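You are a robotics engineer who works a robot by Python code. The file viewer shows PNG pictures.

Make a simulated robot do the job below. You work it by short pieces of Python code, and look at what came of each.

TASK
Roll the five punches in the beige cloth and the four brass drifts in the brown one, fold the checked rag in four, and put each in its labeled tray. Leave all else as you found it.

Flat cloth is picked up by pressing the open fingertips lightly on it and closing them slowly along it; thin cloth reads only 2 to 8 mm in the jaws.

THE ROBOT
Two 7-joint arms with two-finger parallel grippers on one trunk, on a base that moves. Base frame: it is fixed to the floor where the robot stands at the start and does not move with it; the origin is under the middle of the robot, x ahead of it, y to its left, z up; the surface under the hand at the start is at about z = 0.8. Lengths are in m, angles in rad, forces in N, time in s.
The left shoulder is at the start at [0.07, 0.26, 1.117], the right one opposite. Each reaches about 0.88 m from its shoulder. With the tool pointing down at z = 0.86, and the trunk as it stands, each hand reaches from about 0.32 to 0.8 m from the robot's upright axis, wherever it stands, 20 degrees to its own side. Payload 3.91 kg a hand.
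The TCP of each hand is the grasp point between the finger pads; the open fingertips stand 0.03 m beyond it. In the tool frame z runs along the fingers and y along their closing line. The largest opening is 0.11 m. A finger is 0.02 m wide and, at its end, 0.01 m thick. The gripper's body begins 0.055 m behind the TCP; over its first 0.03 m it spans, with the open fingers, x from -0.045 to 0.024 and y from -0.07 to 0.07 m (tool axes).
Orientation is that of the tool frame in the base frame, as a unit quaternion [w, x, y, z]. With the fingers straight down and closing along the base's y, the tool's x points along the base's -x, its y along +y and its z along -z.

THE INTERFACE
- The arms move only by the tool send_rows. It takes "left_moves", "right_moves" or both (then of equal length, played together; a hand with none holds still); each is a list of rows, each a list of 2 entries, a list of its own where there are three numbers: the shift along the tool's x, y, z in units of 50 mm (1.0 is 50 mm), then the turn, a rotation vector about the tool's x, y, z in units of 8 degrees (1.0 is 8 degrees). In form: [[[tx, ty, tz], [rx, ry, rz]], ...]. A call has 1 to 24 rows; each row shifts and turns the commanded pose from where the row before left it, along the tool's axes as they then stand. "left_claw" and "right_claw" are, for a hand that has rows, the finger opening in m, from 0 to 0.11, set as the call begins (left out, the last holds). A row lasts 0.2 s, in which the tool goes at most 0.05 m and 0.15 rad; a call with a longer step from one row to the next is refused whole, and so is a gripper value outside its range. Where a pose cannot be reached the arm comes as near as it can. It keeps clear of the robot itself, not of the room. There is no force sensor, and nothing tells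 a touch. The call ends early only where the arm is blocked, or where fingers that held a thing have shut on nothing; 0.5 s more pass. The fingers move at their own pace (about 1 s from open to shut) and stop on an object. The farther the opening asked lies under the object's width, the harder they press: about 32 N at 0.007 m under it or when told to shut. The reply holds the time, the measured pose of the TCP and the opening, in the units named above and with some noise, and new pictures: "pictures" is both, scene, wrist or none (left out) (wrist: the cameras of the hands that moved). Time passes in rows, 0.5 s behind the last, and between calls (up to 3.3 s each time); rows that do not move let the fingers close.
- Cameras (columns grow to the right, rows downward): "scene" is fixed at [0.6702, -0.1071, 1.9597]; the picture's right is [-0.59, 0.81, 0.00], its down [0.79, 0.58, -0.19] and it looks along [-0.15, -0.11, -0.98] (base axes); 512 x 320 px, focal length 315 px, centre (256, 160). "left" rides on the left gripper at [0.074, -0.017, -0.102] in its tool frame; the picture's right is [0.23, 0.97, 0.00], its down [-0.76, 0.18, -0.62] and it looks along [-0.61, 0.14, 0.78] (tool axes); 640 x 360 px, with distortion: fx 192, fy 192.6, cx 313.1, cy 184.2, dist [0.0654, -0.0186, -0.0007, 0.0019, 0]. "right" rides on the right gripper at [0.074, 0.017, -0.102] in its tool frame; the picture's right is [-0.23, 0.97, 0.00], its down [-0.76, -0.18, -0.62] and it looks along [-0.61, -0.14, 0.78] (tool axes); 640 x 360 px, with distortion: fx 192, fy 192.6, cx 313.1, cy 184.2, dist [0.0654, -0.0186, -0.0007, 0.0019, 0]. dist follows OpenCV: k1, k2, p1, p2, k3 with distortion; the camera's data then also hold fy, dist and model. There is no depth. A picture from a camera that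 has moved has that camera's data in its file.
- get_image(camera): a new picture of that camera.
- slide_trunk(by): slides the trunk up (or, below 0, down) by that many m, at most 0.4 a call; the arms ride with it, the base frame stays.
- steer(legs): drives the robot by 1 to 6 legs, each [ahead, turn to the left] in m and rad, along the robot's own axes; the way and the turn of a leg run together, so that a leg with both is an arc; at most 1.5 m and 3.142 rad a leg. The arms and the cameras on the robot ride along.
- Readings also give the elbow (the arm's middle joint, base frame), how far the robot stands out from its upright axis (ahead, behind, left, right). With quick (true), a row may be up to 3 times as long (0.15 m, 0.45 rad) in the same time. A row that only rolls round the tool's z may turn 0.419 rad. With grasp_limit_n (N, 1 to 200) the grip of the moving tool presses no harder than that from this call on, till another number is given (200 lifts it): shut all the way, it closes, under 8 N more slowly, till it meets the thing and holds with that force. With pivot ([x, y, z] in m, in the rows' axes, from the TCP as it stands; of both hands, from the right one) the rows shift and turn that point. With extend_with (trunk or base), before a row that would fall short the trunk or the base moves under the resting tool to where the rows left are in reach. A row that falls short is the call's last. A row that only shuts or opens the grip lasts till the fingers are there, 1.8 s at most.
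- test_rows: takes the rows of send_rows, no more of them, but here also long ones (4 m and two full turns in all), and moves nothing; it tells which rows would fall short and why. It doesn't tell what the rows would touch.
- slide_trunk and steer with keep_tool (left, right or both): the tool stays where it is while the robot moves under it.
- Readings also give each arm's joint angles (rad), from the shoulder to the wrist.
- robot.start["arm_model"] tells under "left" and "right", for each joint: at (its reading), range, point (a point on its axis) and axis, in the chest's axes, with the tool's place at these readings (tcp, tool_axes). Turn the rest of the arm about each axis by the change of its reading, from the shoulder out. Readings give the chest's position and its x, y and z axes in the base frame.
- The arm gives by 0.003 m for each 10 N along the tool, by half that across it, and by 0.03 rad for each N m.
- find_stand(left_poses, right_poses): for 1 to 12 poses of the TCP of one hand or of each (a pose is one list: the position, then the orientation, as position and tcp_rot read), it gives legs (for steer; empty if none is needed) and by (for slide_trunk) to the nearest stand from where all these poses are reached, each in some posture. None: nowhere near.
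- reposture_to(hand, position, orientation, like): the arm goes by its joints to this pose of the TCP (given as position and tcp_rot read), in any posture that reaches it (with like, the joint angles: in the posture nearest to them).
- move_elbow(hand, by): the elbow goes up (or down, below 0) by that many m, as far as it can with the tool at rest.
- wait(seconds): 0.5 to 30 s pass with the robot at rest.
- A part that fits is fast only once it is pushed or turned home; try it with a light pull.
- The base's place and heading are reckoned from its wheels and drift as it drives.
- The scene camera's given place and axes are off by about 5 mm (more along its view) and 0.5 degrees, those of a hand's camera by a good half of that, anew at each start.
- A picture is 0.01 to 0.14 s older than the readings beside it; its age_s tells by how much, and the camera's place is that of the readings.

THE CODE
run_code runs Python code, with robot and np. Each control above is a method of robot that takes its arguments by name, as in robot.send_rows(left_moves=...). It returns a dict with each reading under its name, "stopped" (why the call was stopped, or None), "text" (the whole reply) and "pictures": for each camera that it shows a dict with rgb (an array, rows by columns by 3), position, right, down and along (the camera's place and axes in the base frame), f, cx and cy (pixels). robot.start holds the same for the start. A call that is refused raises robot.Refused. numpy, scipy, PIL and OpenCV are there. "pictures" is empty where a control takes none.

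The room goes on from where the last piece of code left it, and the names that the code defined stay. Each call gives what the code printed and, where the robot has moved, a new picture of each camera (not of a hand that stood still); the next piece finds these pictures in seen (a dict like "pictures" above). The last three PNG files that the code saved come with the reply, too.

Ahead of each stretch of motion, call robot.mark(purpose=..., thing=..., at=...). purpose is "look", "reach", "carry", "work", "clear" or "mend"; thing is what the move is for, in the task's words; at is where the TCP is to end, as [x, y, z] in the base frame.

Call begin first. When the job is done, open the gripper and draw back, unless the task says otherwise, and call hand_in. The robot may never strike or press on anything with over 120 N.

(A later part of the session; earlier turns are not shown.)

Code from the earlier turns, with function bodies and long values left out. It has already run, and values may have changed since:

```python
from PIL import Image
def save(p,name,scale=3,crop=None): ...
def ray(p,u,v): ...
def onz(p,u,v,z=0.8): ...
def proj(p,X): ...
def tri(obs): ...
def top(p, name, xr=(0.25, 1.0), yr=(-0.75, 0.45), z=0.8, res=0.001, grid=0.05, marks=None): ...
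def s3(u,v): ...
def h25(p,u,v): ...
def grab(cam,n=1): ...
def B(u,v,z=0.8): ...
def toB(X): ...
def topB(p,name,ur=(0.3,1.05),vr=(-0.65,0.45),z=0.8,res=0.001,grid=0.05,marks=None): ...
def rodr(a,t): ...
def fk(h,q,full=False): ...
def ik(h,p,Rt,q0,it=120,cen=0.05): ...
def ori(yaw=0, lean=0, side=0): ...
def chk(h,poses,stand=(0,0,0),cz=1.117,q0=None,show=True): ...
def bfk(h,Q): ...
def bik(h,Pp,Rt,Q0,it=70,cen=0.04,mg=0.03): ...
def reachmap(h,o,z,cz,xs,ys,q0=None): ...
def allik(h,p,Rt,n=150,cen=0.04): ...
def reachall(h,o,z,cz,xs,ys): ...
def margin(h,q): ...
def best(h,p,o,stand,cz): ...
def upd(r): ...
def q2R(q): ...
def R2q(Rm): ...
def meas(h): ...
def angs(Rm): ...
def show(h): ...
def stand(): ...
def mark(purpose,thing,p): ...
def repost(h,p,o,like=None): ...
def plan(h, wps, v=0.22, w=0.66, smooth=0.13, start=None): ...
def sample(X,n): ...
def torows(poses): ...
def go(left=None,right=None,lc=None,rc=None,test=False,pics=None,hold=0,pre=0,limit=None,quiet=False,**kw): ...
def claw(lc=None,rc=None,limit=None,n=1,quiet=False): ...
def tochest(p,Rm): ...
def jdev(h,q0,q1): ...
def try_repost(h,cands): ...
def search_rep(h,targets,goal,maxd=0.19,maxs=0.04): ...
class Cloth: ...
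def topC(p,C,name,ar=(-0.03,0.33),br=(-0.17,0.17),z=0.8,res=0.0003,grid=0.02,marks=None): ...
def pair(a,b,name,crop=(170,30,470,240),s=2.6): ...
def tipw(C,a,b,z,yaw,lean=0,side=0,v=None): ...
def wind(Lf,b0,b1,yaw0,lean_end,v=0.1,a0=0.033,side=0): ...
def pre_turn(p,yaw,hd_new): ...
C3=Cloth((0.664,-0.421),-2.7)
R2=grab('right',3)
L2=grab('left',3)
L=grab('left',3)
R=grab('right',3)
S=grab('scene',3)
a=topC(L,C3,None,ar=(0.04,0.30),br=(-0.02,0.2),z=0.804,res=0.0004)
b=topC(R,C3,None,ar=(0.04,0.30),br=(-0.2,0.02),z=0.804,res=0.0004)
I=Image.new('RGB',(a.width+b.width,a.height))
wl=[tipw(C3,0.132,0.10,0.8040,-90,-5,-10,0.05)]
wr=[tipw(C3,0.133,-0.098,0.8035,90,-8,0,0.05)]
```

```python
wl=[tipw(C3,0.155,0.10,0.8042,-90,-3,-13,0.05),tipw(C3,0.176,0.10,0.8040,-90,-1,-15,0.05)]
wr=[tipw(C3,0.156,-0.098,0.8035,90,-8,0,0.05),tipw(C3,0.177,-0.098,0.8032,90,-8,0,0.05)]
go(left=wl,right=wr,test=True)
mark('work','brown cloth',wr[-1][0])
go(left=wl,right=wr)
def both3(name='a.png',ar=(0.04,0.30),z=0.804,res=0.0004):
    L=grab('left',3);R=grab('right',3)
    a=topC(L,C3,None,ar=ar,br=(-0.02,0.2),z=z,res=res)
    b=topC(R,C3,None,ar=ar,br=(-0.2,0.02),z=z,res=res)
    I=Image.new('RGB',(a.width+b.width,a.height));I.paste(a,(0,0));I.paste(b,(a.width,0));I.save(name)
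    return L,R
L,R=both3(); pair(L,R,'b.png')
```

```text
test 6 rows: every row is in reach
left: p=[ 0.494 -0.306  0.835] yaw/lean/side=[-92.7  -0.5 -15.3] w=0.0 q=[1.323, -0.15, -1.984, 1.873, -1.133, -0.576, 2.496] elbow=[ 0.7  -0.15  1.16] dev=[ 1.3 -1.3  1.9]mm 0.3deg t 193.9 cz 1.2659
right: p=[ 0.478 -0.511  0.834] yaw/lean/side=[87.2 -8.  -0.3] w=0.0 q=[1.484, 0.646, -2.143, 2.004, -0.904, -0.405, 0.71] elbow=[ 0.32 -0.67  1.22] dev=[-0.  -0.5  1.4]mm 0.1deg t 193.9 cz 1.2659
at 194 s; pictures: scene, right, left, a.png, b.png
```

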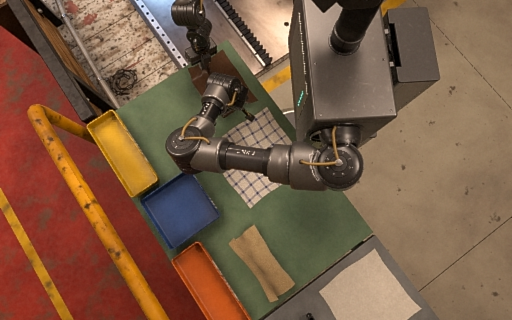

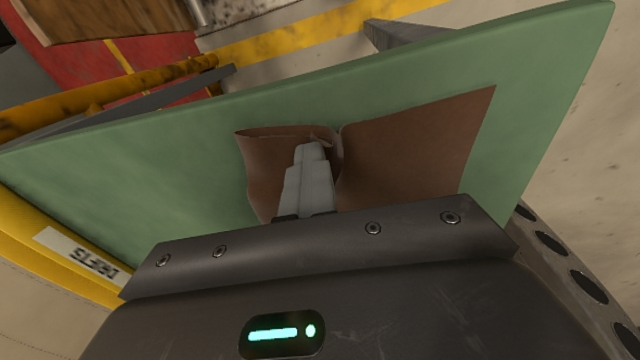

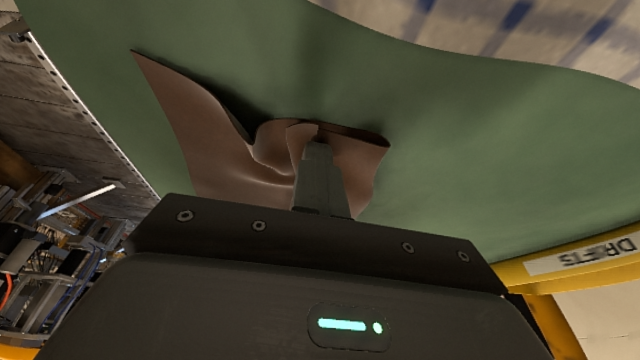

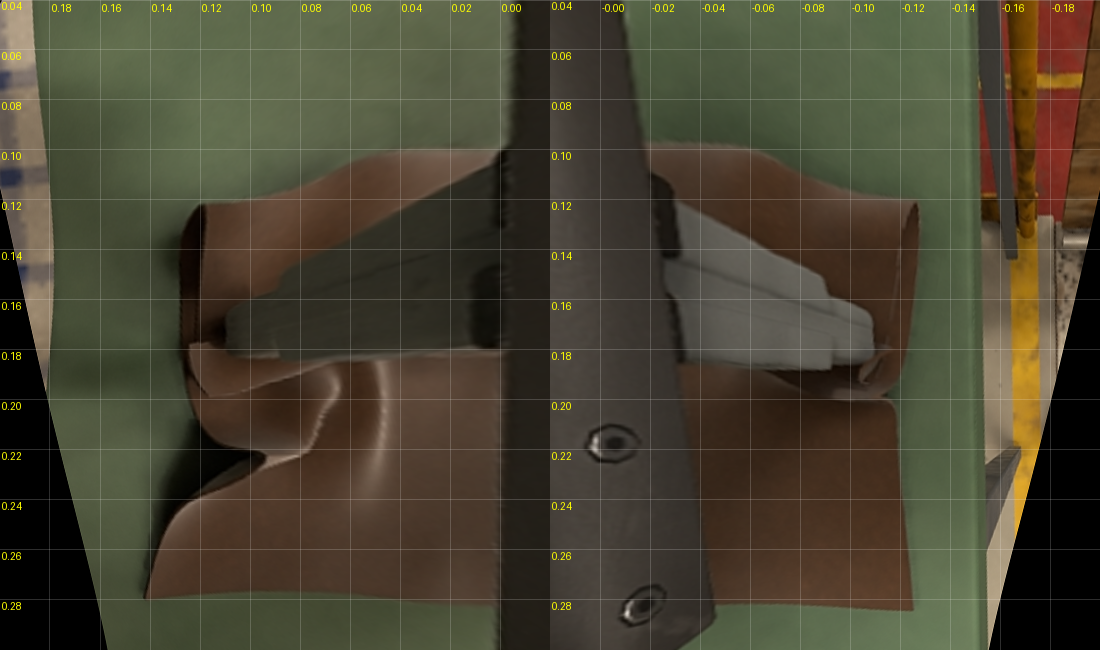

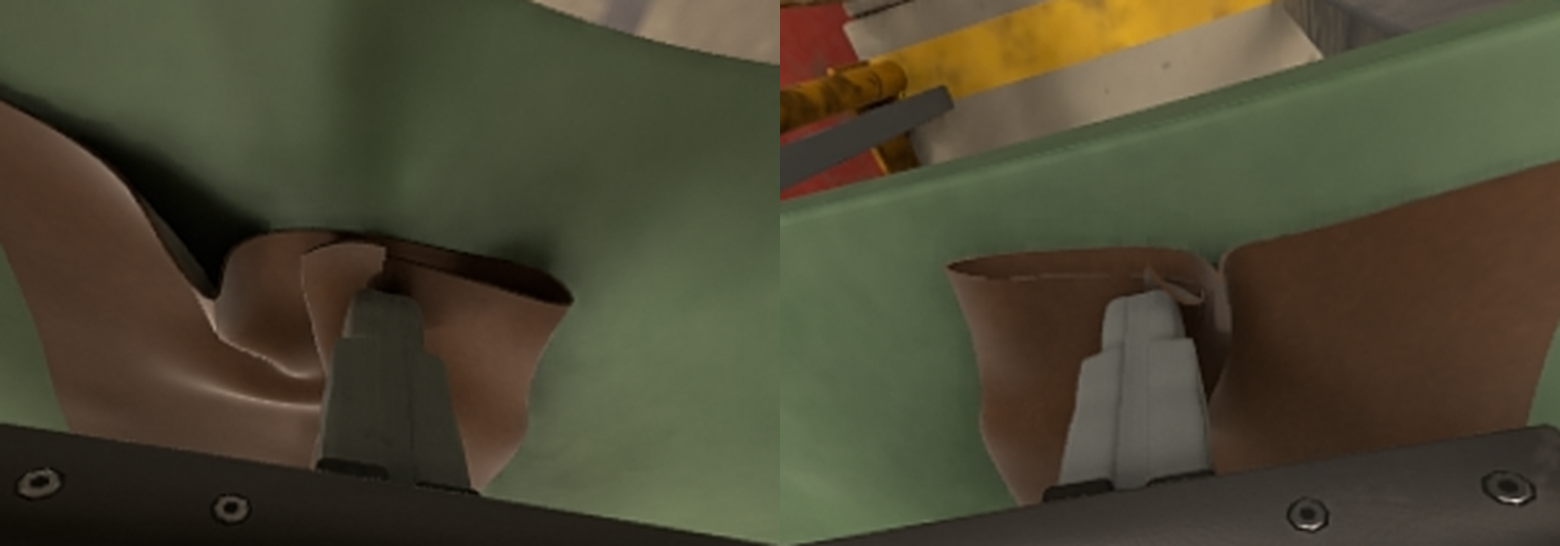

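```python
wl=[tipw(C3,0.182,0.10,0.8085,-90,-1,-15,0.05),tipw(C3,0.194,0.10,0.815,-90,0,-16,0.08),tipw(C3,0.19,0.10,0.85,-90,0,-15,0.12),tipw(C3,0.16,0.10,0.875,-90,-3,-13,0.12)]
wr=[tipw(C3,0.183,-0.098,0.8068,90,-8,0,0.05),tipw(C3,0.195,-0.098,0.813,90,-8,0,0.08),tipw(C3,0.19,-0.095,0.85,90,-8,0,0.12),tipw(C3,0.16,-0.08,0.875,90,-6,0,0.12)]
go(left=wl,right=wr,test=True)
mark('clear','brown cloth',wr[-1][0])
go(left=wl,right=wr)
L,R=both3(z=0.808); pair(L,R,'b.png')
```

```text
test 7 rows: every row is in reach
left: p=[ 0.508 -0.308  0.905] yaw/lean/side=[-92.8  -2.3 -13.2] w=0.0 q=[1.484, -0.168, -1.883, 1.979, -1.269, -0.422, 2.66] elbow=[ 0.71 -0.17  1.23] dev=[ 0.2 -0.9  0.5]mm 0.2deg t 195.8 cz 1.2671
right: p=[ 0.496 -0.493  0.905] yaw/lean/side=[87.3 -5.9 -0.3] w=0.0 q=[1.637, 0.579, -2.084, 2.096, -1.063, -0.265, 0.909] elbow=[ 0.34 -0.66  1.27] dev=[-0.8 -0.3 -0. ]mm 0.1deg t 195.8 cz 1.2671
at 196 s; pictures: scene, right, left, a.png, b.png
```

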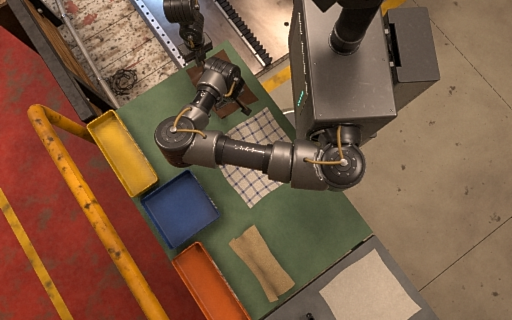

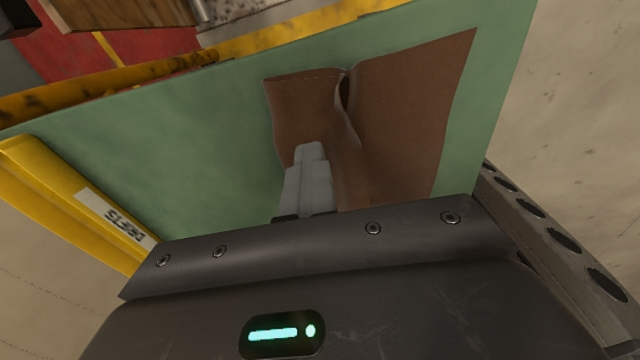

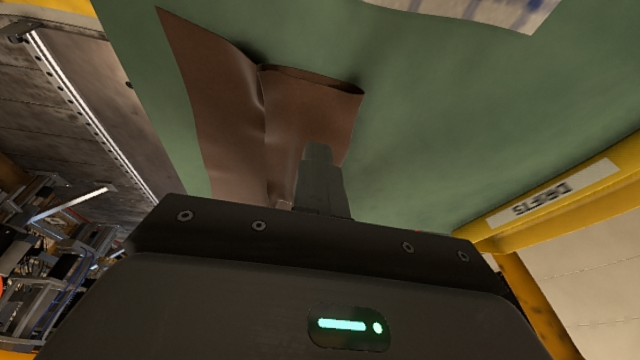

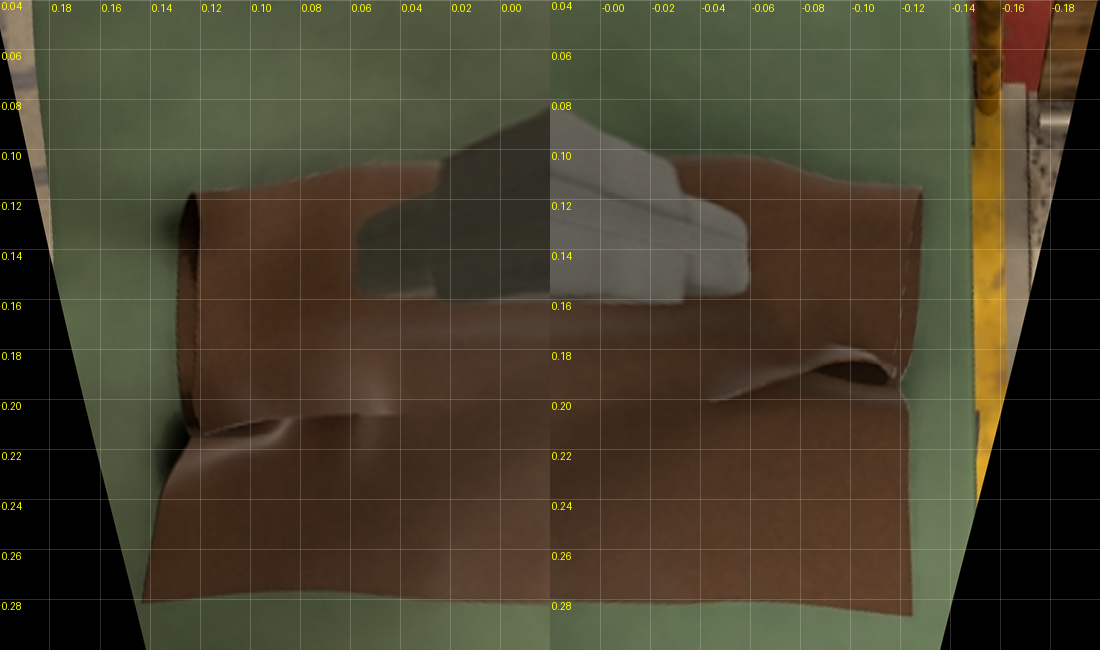

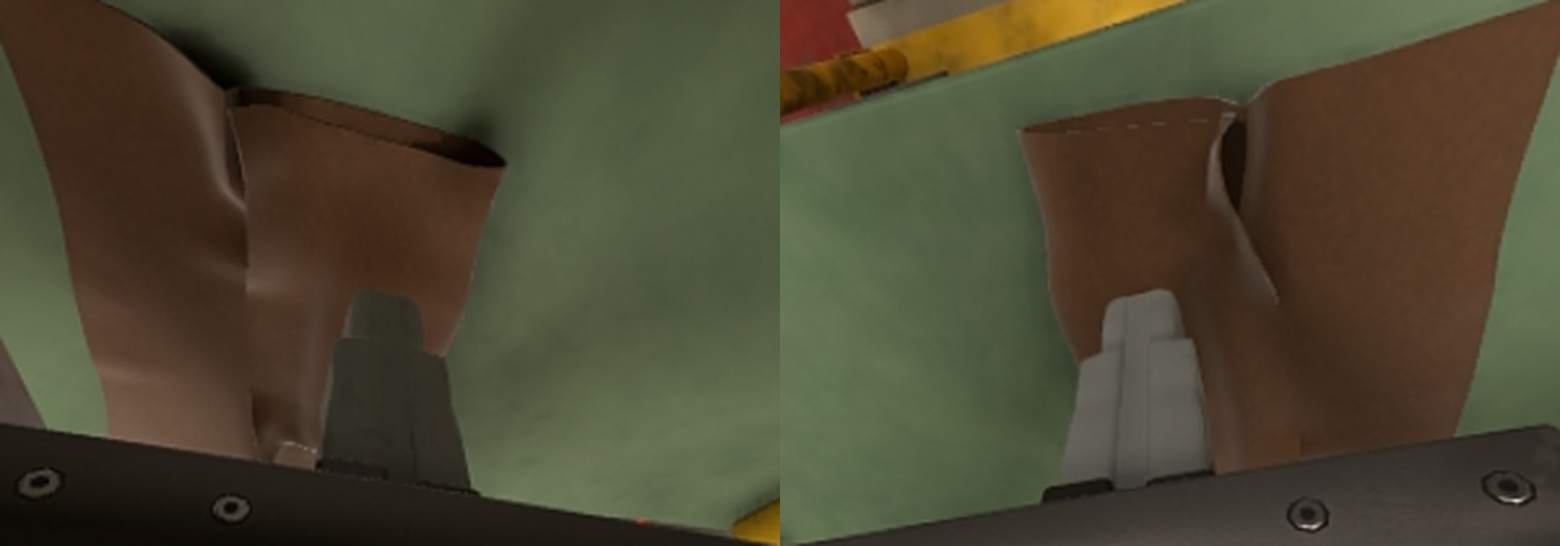

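```python
wl=[tipw(C3,0.13,0.17,0.89,-90,-3,-10,0.12)]
wr=[tipw(C3,0.156,-0.03,0.86,90,-3,3,0.12),tipw(C3,0.155,-0.002,0.832,90,0,3,0.1),tipw(C3,0.155,0.0,0.8152,90,0,2,0.05)]
go(left=wl,right=wr,test=True)
mark('reach','brown cloth with the drifts',wr[-1][0])
go(left=wl,right=wr)
L,R=both3(z=0.81); pair(L,R,'b.png')
```

```text
test 8 rows: every row is in reach
left: p=[ 0.541 -0.24   0.92 ] yaw/lean/side=[-92.7  -2.4 -10.2] w=0.0 q=[1.581, -0.045, -1.95, 2.204, -1.234, -0.394, 2.751] elbow=[ 0.74 -0.13  1.26] dev=[-0.2 -0.2  0.6]mm 0.1deg t 197.9 cz 1.2676
right: p=[ 0.508 -0.415  0.847] yaw/lean/side=[87.4  0.2  2.2] w=0.0 q=[1.494, 0.346, -2.093, 1.97, -1.054, -0.25, 1.03] elbow=[ 0.41 -0.61  1.22] dev=[-0.6 -0.2  1.7]mm 0.4deg t 197.9 cz 1.2676
at 198 s; pictures: scene, right, left, a.png, b.png
```

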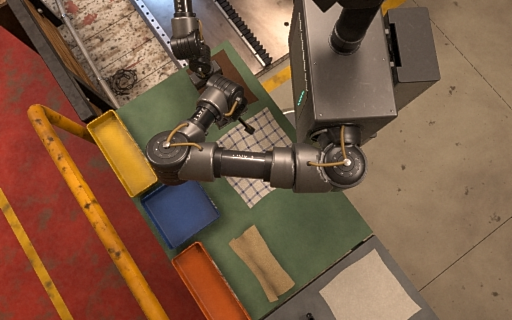

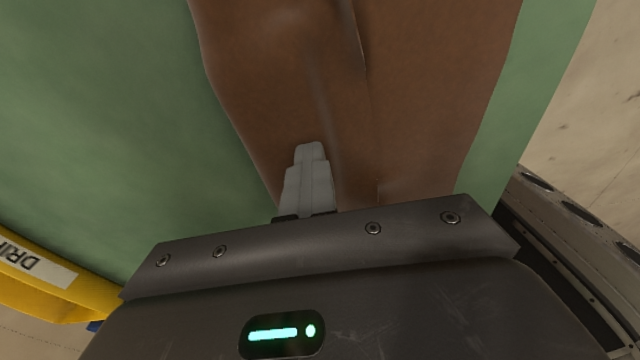

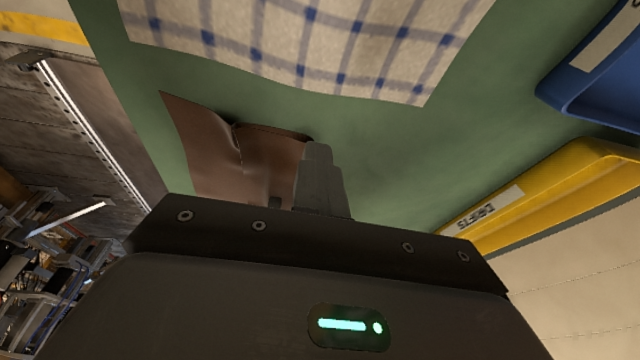

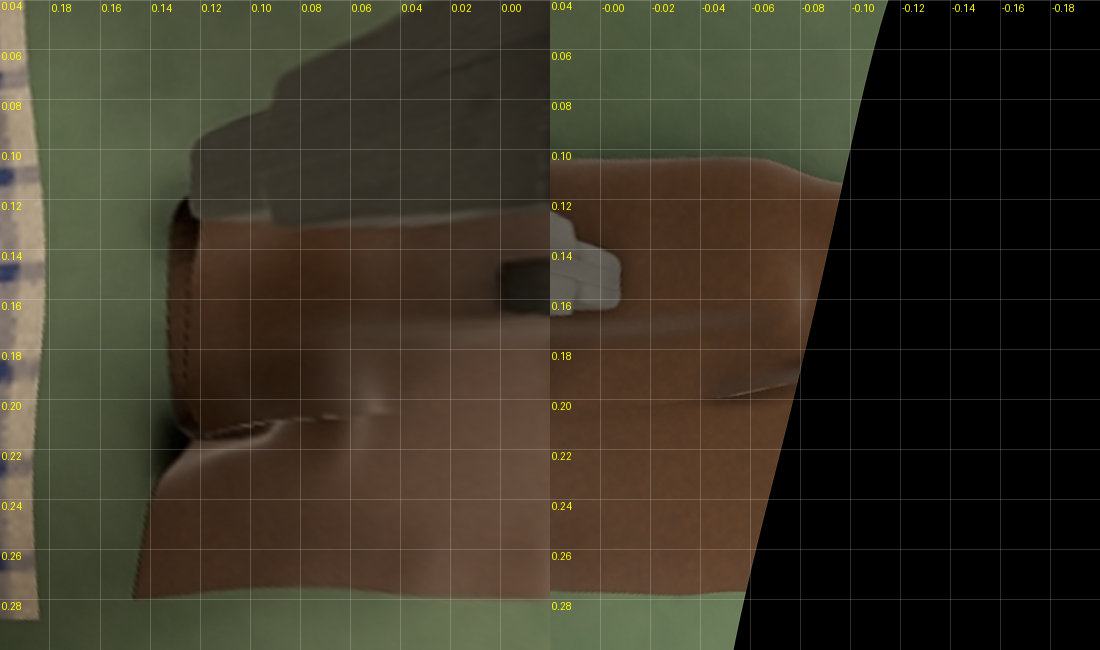

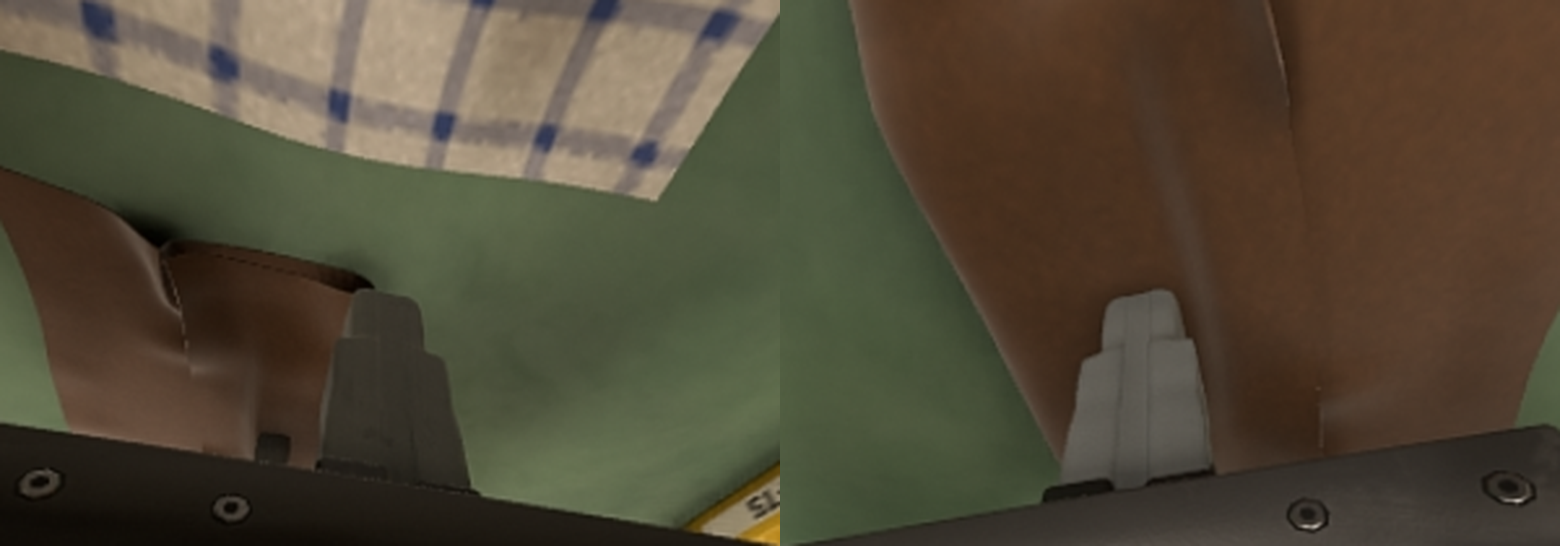

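```python
wr=[tipw(C3,0.105,0.0,0.8152,90,0,2,0.05)]
mark('work','brown cloth with the drifts',wr[-1][0])
go(right=wr)
L,R=both3(z=0.81); pair(L,R,'b.png')
```

```text
right: p=[ 0.557 -0.418  0.847] yaw/lean/side=[87.3  0.1  1.8] w=0.0 q=[1.497, 0.274, -2.063, 1.794, -1.058, -0.159, 0.951] elbow=[ 0.43 -0.59  1.23] dev=[-1.5 -0.5  1.7]mm 0.3deg t 199.6 cz 1.2675
at 200 s; pictures: scene, right, a.png, b.png
```

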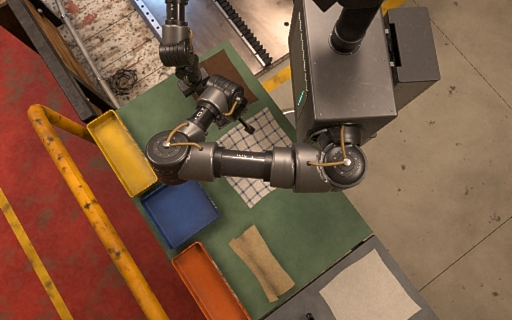

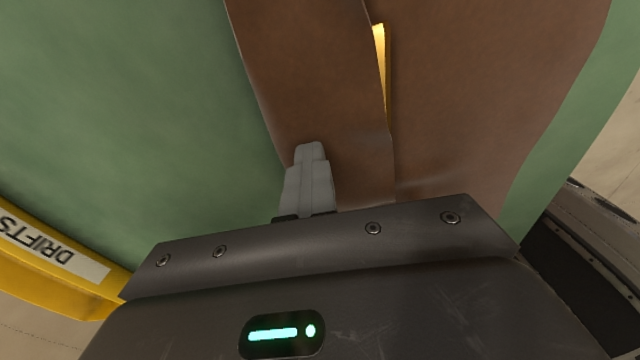

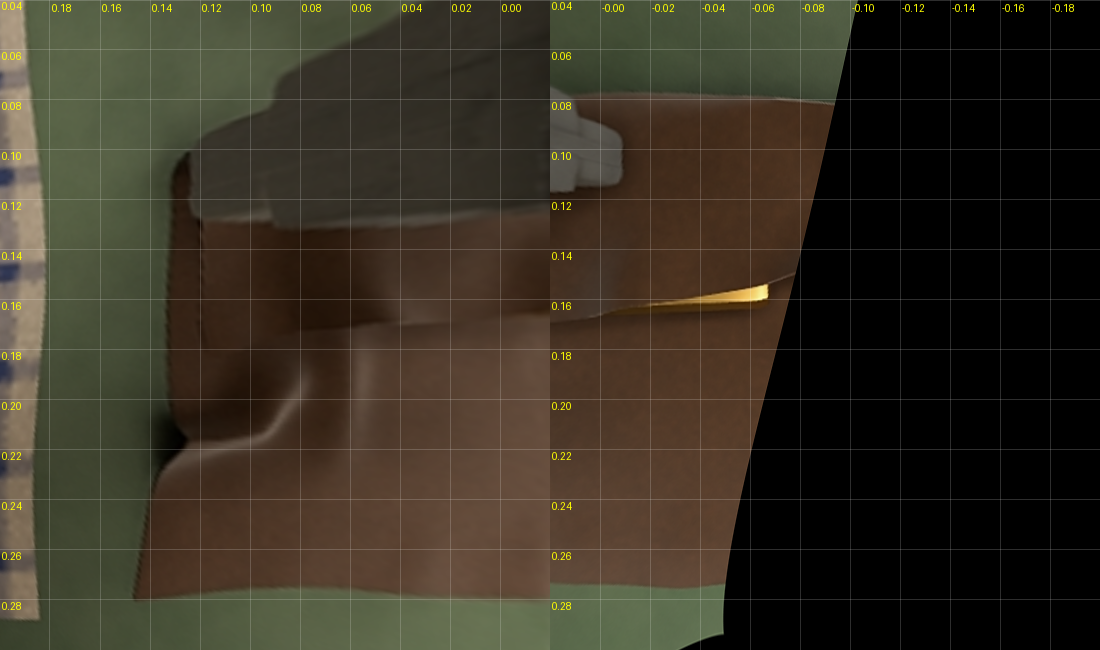

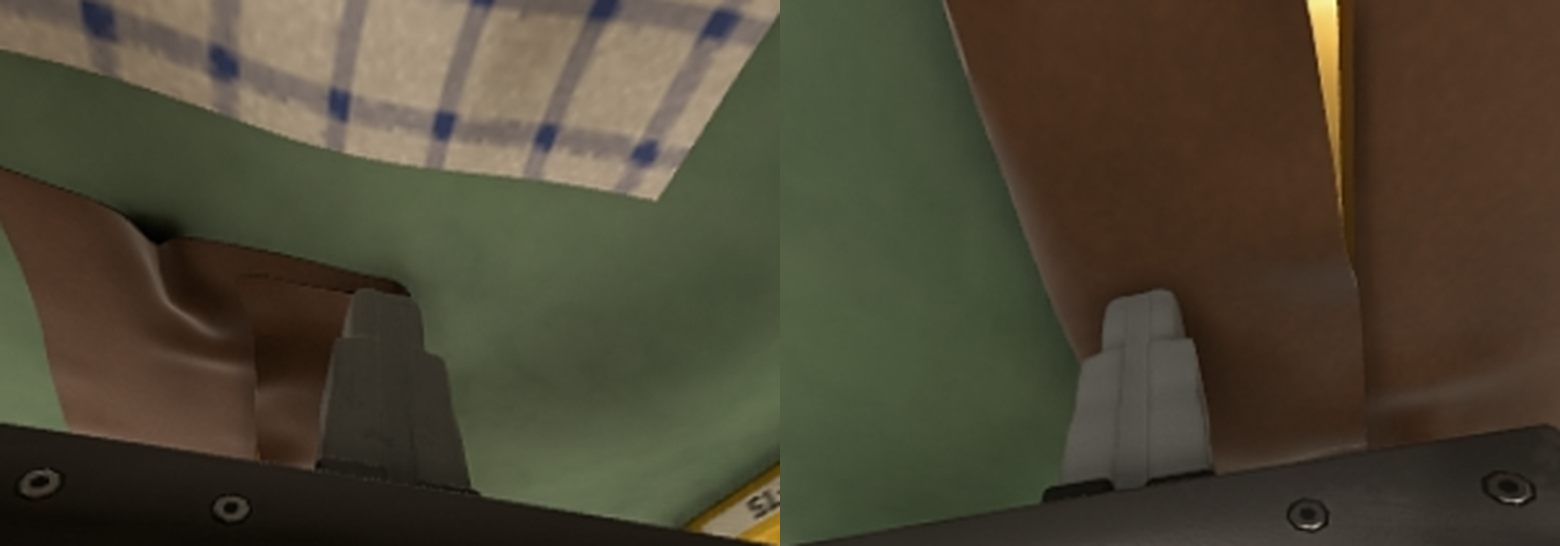

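```python
R=grab('right',8); L=grab('left',8)
def enh(p,lo,hi):
    q=dict(p); g=p['rgb'].astype(float); q['rgb']=np.clip((g-lo)/(hi-lo)*255,0,255).astype(np.uint8); return q
pair(enh(L,10,120),enh(R,20,130),'b.png',crop=(180,0,480,230),s=2.8)
topC(enh(R,20,130),C3,'a.png',ar=(0.05,0.22),br=(-0.12,0.05),z=0.8165,res=0.0002,grid=0.01)
```

```text
at 200 s; pictures: b.png, a.png
```

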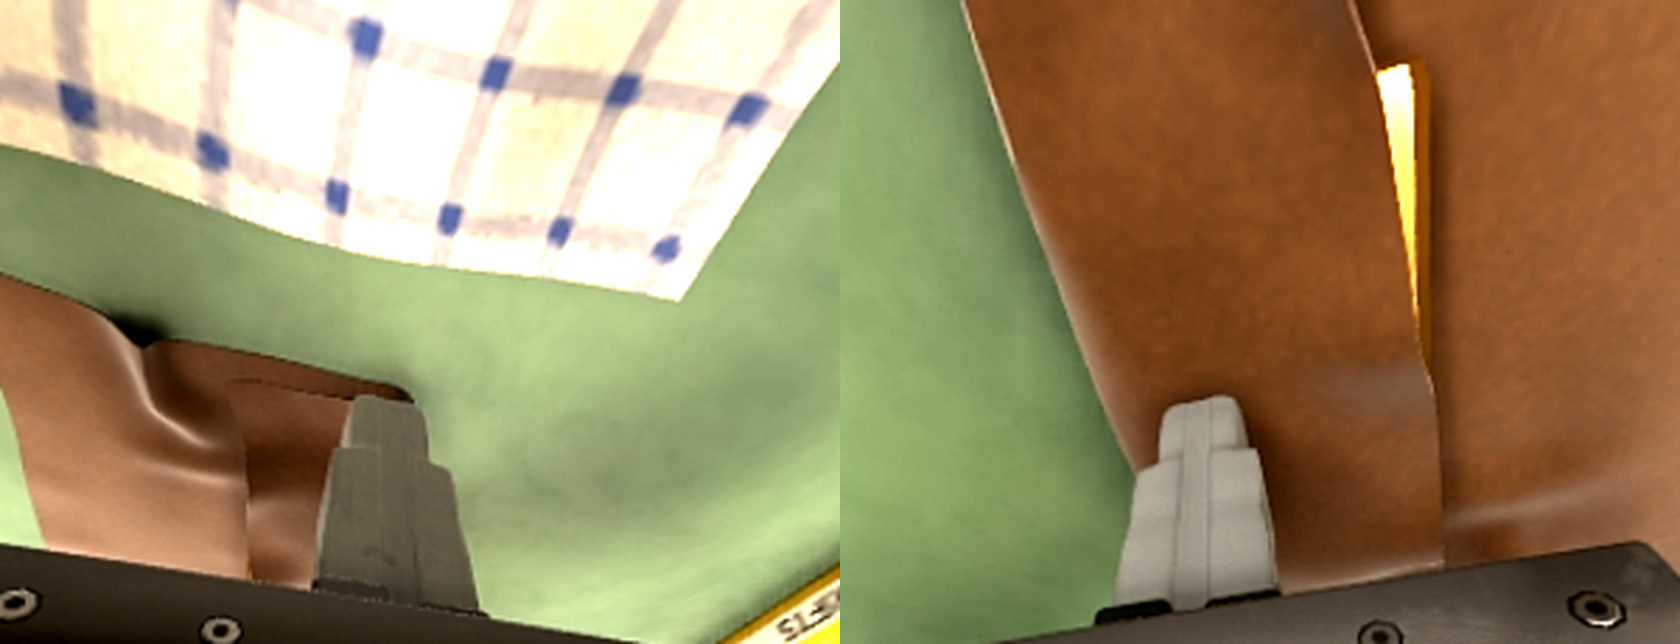

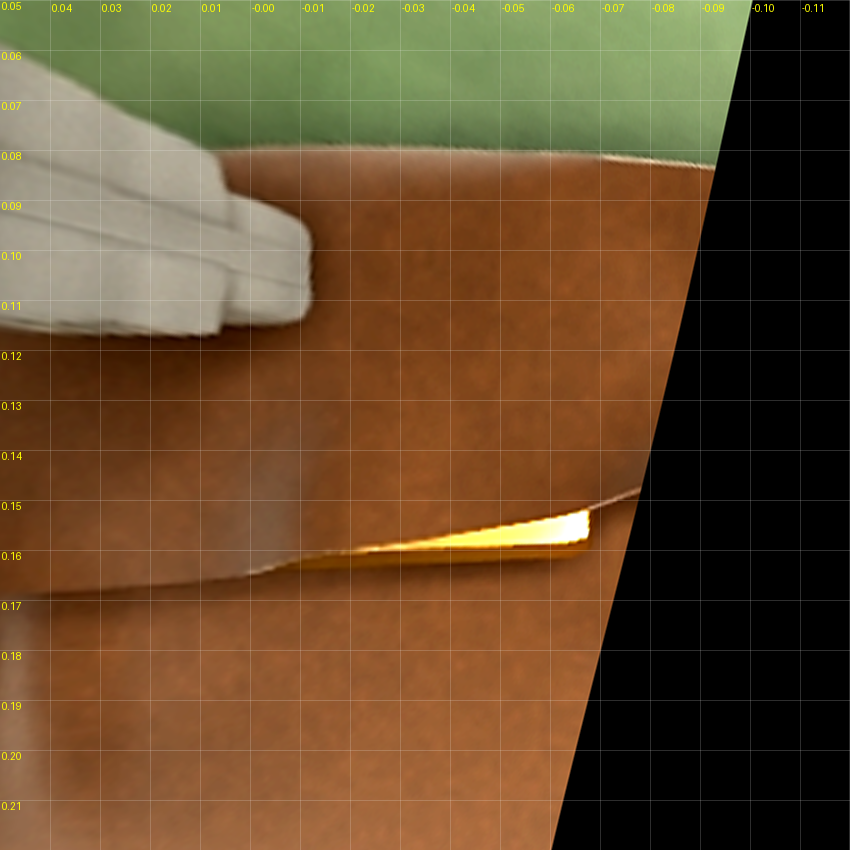

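```python
for (a,b,sd,ln) in [(0.215,0.06,-22,0),(0.215,0.05,-25,0),(0.20,0.04,-25,0),(0.225,0.04,-28,0)]:
    wl=[tipw(C3,0.18,0.11,0.86,-90,-1,-16,0.12),tipw(C3,a,b+0.005,0.825,-90,ln,sd,0.1),tipw(C3,a,b,0.803,-90,ln,sd,0.05)]
    wr=[tipw(C3,0.108,-0.004,0.828,90,0,3,0.05),tipw(C3,0.122,-0.012,0.828,90,0,6,0.03),tipw(C3,0.122,-0.012,0.8055,90,0,6,0.05)]
    print(a,b,sd); go(left=wl,right=wr,test=True)
    st,cz=stand(); print(best('left',wl[-1][0],(-92.7,ln,sd),st,cz))
```

```text
0.215 0.06 -22
test 11 rows: every row is in reach
m=0.30 q=[ 0.17 -0.11 -1.16  1.86  0.49 -1.65 -0.33] elb=[0.14 0.19 0.9 ]
0.215 0.05 -25
test 11 rows: every row is in reach
m=0.29 q=[ 0.13 -0.12 -1.11  1.85  0.39 -1.58 -0.3 ] elb=[0.13 0.19 0.9 ]
0.2 0.04 -25
test 11 rows: every row is in reach
m=0.26 q=[ 1.03 -0.11 -1.7   1.74 -1.21 -0.85  2.17] elb=[0.39 0.19 1.07]
0.225 0.04 -28
test 12 rows: every row is in reach
m=0.29 q=[ 0.1  -0.11 -1.01  1.85 -0.09 -1.51  0.08] elb=[0.12 0.19 0.9 ]
at 200 s; pictures: scene
```

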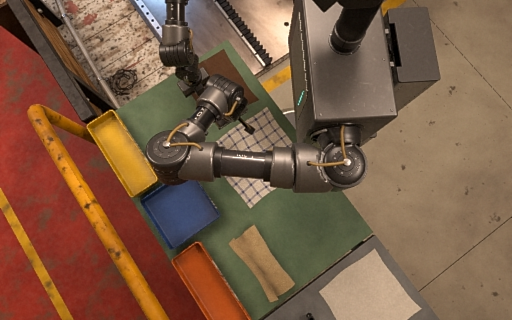

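```python
wl=[tipw(C3,0.185,0.10,0.855,-90,-1,-18,0.16)]
wr=[tipw(C3,0.106,-0.002,0.826,90,0,3,0.05),tipw(C3,0.120,-0.010,0.834,90,0,5,0.05)]
mark('reach','brown cloth with the drifts',tipw(C3,0.122,-0.012,0.8055,90,0,5)[0])
go(left=wl,right=wr,quiet=True)
wl=[tipw(C3,0.212,0.056,0.826,-90,0,-25,0.08),tipw(C3,0.213,0.052,0.8025,-90,0,-25,0.04)]
wr=[tipw(C3,0.122,-0.012,0.830,90,0,5,0.006),tipw(C3,0.122,-0.012,0.8058,90,0,5,0.05)]
go(left=wl,right=wr,rc=0.098)
L,R=both3(z=0.81); pair(L,R,'b.png')
```

```text
left: p=[ 0.454 -0.347  0.833] yaw/lean/side=[-92.2   0.9 -25.1] w=0.0 q=[1.251, -0.199, -1.986, 1.819, -0.995, -0.738, 2.403] elbow=[ 0.68 -0.16  1.14] dev=[-0.2 -0.9  2.9]mm 0.3deg t 203.3 cz 1.2668
right: p=[ 0.541 -0.43   0.836] yaw/lean/side=[87.3 -0.2  4.9] w=0.098 q=[1.478, 0.353, -2.08, 1.815, -0.995, -0.155, 0.88] elbow=[ 0.41 -0.61  1.22] dev=[-0.6  0.2  0.2]mm 0.1deg t 203.3 cz 1.2668
at 203 s; pictures: scene, right, left, a.png, b.png
```

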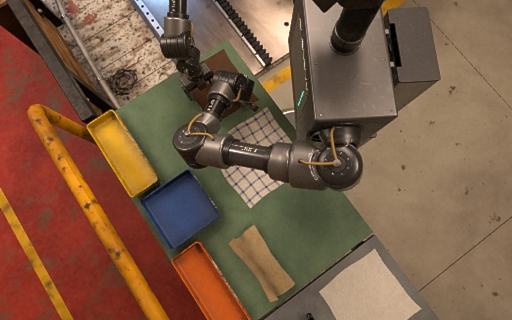

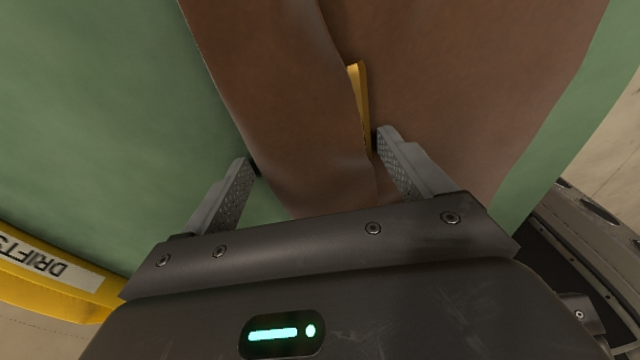

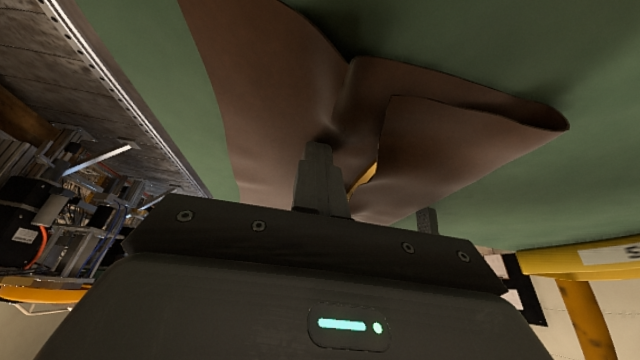

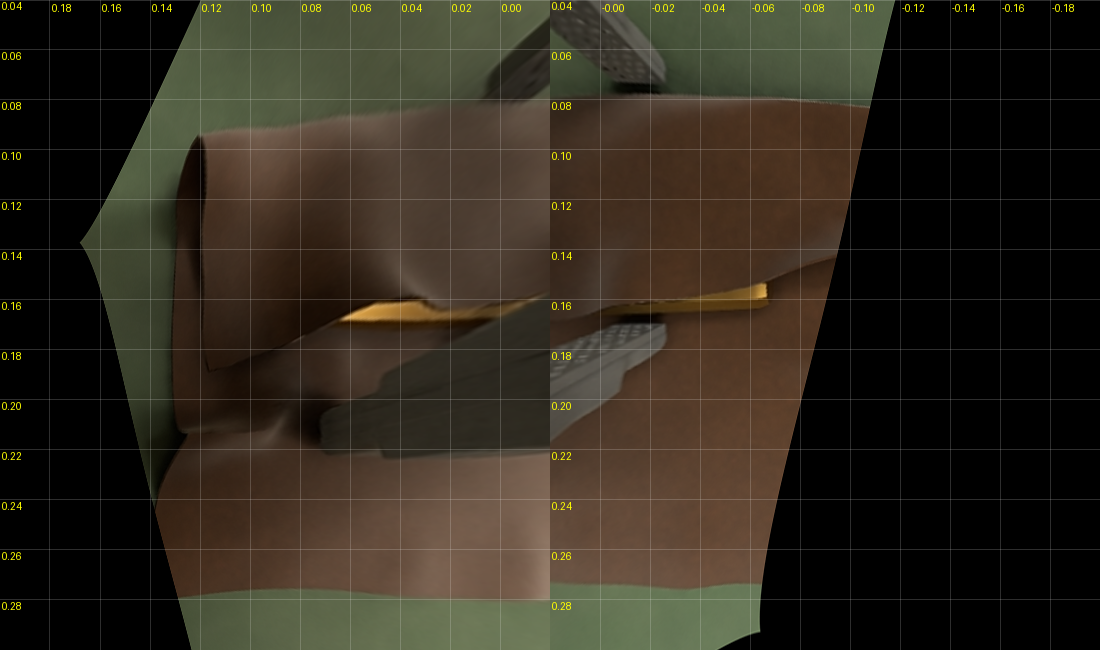

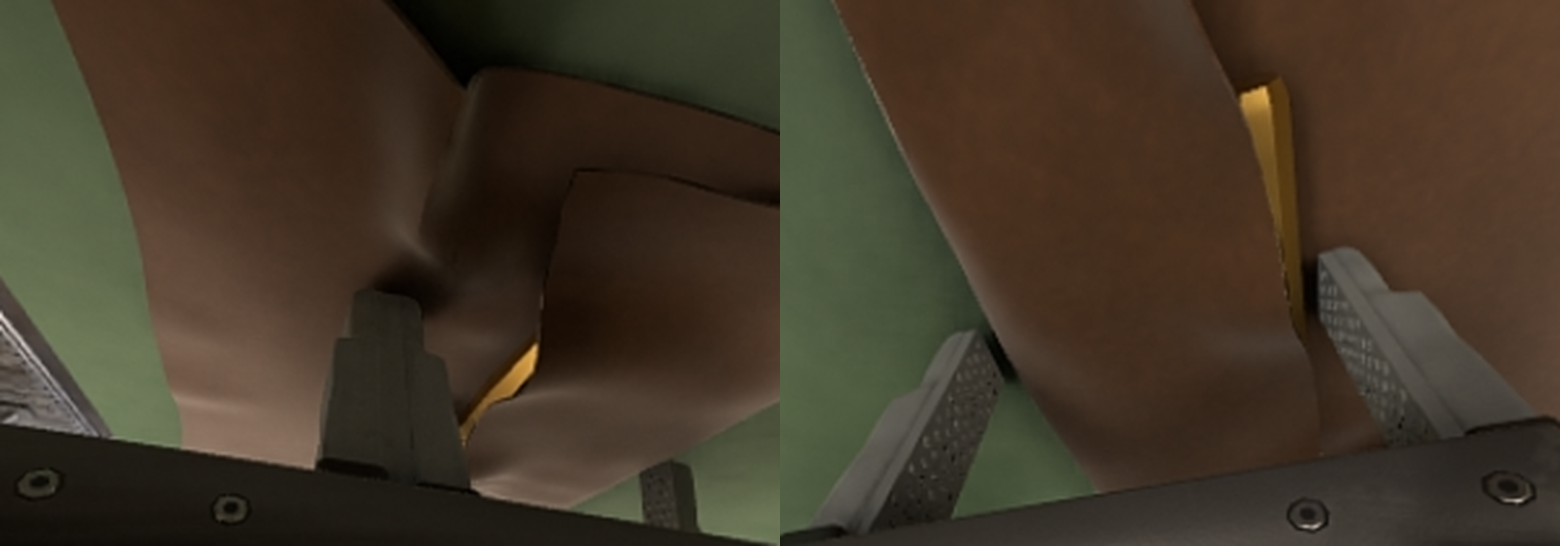

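```python
wr=[tipw(C3,0.109,-0.012,0.8058,90,0,5,0.04)]
mark('work','brown cloth with the drifts',wr[-1][0])
go(right=wr,quiet=True)
claw(rc=0.0,limit=25)
L,R=both3(z=0.81); pair(L,R,'b.png'); show('left')
```

```text
right: p=[ 0.554 -0.43   0.836] yaw/lean/side=[87.5 -0.3  4.7] w=0.0597 q=[1.478, 0.33, -2.073, 1.768, -0.998, -0.133, 0.862] elbow=[ 0.42 -0.6   1.22] dev=[-0.3  0.   0.1]mm 0.3deg t 206.0 cz 1.2667
left: p=[ 0.454 -0.347  0.833] yaw/lean/side=[-92.3   1.1 -25. ] w=0.0 q=[1.253, -0.199, -1.986, 1.819, -0.997, -0.738, 2.403] elbow=[ 0.68 -0.16  1.14] dev=[-0.2 -0.9  2.9]mm 0.2deg t 206.0 cz 1.2667
at 206 s; pictures: scene, right, a.png, b.png
```

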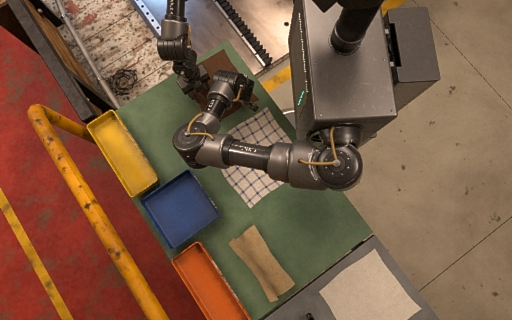

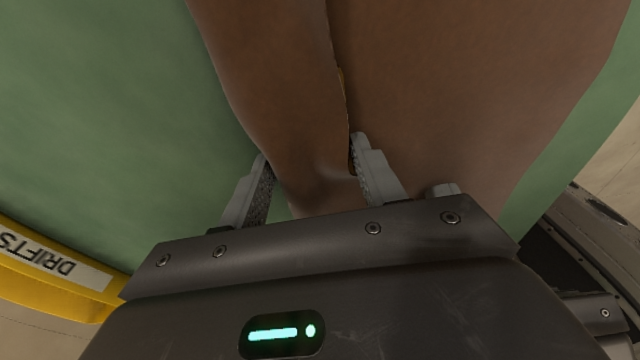

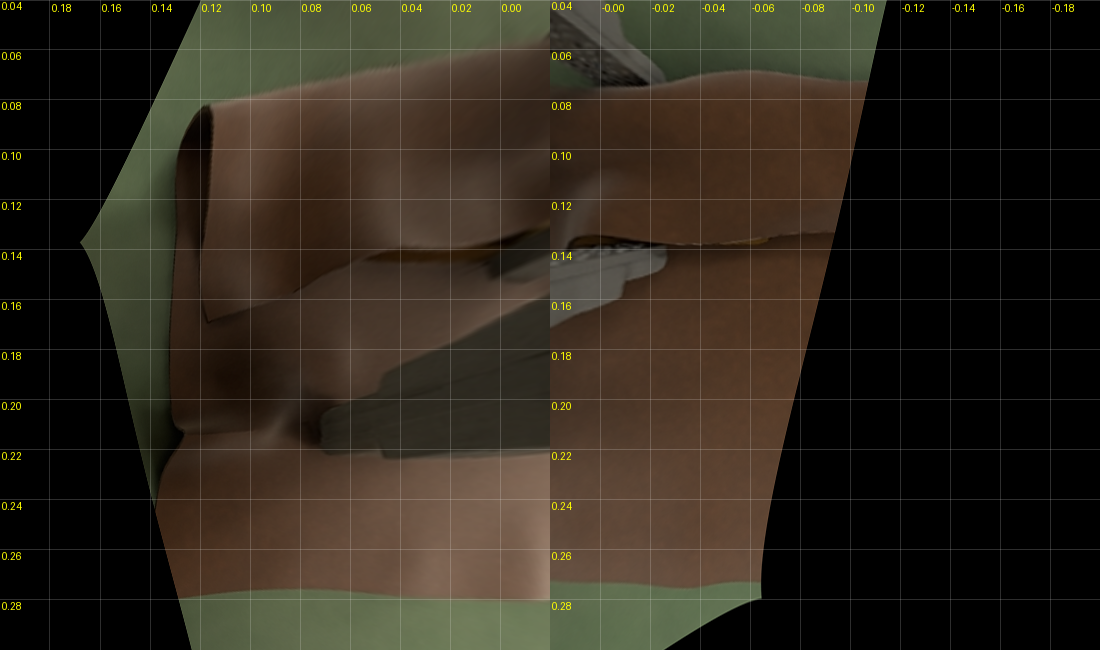

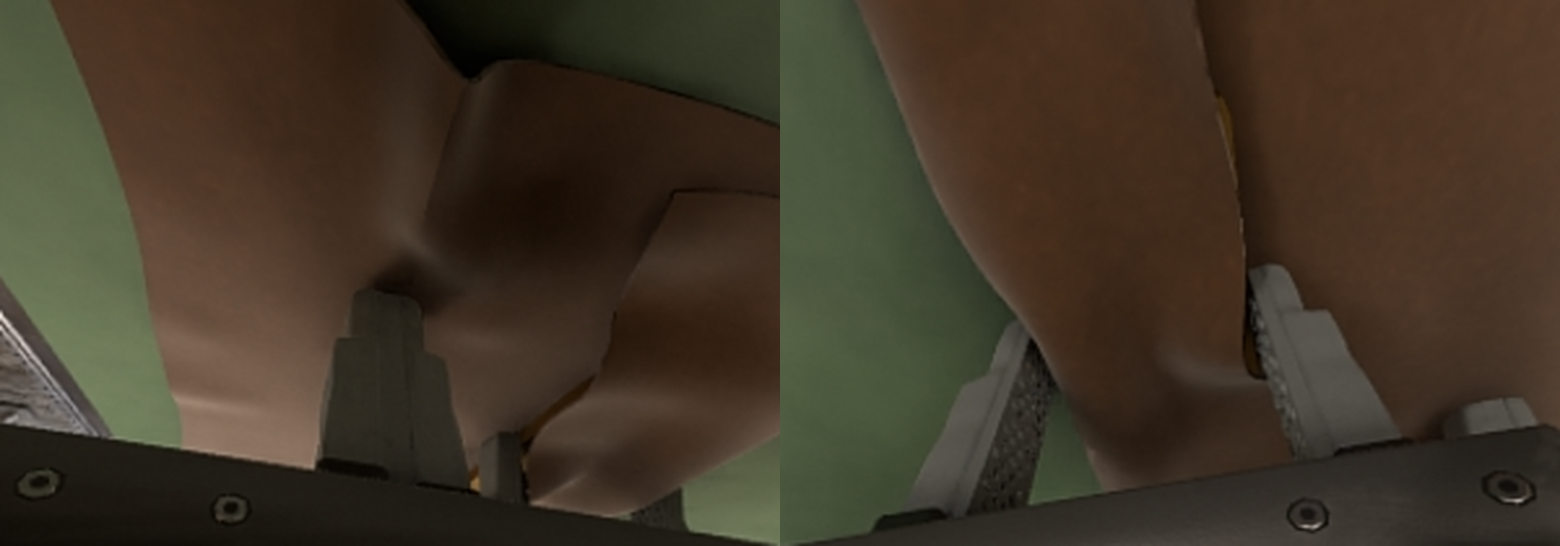

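```python
wl=[tipw(C3,0.213,0.058,0.825,-90,0,-25,0.08),tipw(C3,0.20,0.10,0.85,-90,0,-20,0.1),tipw(C3,0.14,0.135,0.86,-90,0,-10,0.06)]
wr=[tipw(C3,0.1085,-0.012,0.8058,90,0,5,0.0015),tipw(C3,-0.021,0.008,0.8058,90,0,0,0.09)]
go(left=wl,right=wr,test=True)
mark('carry','brown cloth with the drifts',wr[-1][0])
go(left=wl,right=wr)
L,R=both3(z=0.803,ar=(-0.08,0.2)); pair(L,R,'b.png')
```

```text
test 12 rows: every row is in reach
left: p=[ 0.531 -0.276  0.89 ] yaw/lean/side=[-92.5   0.4  -9.8] w=0.0 q=[1.447, -0.047, -1.888, 2.018, -1.244, -0.389, 2.567] elbow=[ 0.74 -0.13  1.21] dev=[ 0.3 -1.1  0.5]mm 0.3deg t 208.9 cz 1.2669
right: p=[ 0.684 -0.414  0.836] yaw/lean/side=[87.5 -0.   0.4] w=0.0597 q=[1.466, -0.005, -2.072, 1.19, -1.063, 0.087, 0.702] elbow=[ 0.49 -0.5   1.21] dev=[-1.4 -0.4  0.3]mm 0.4deg t 208.9 cz 1.2669
at 209 s; pictures: scene, right, left, a.png, b.png
```

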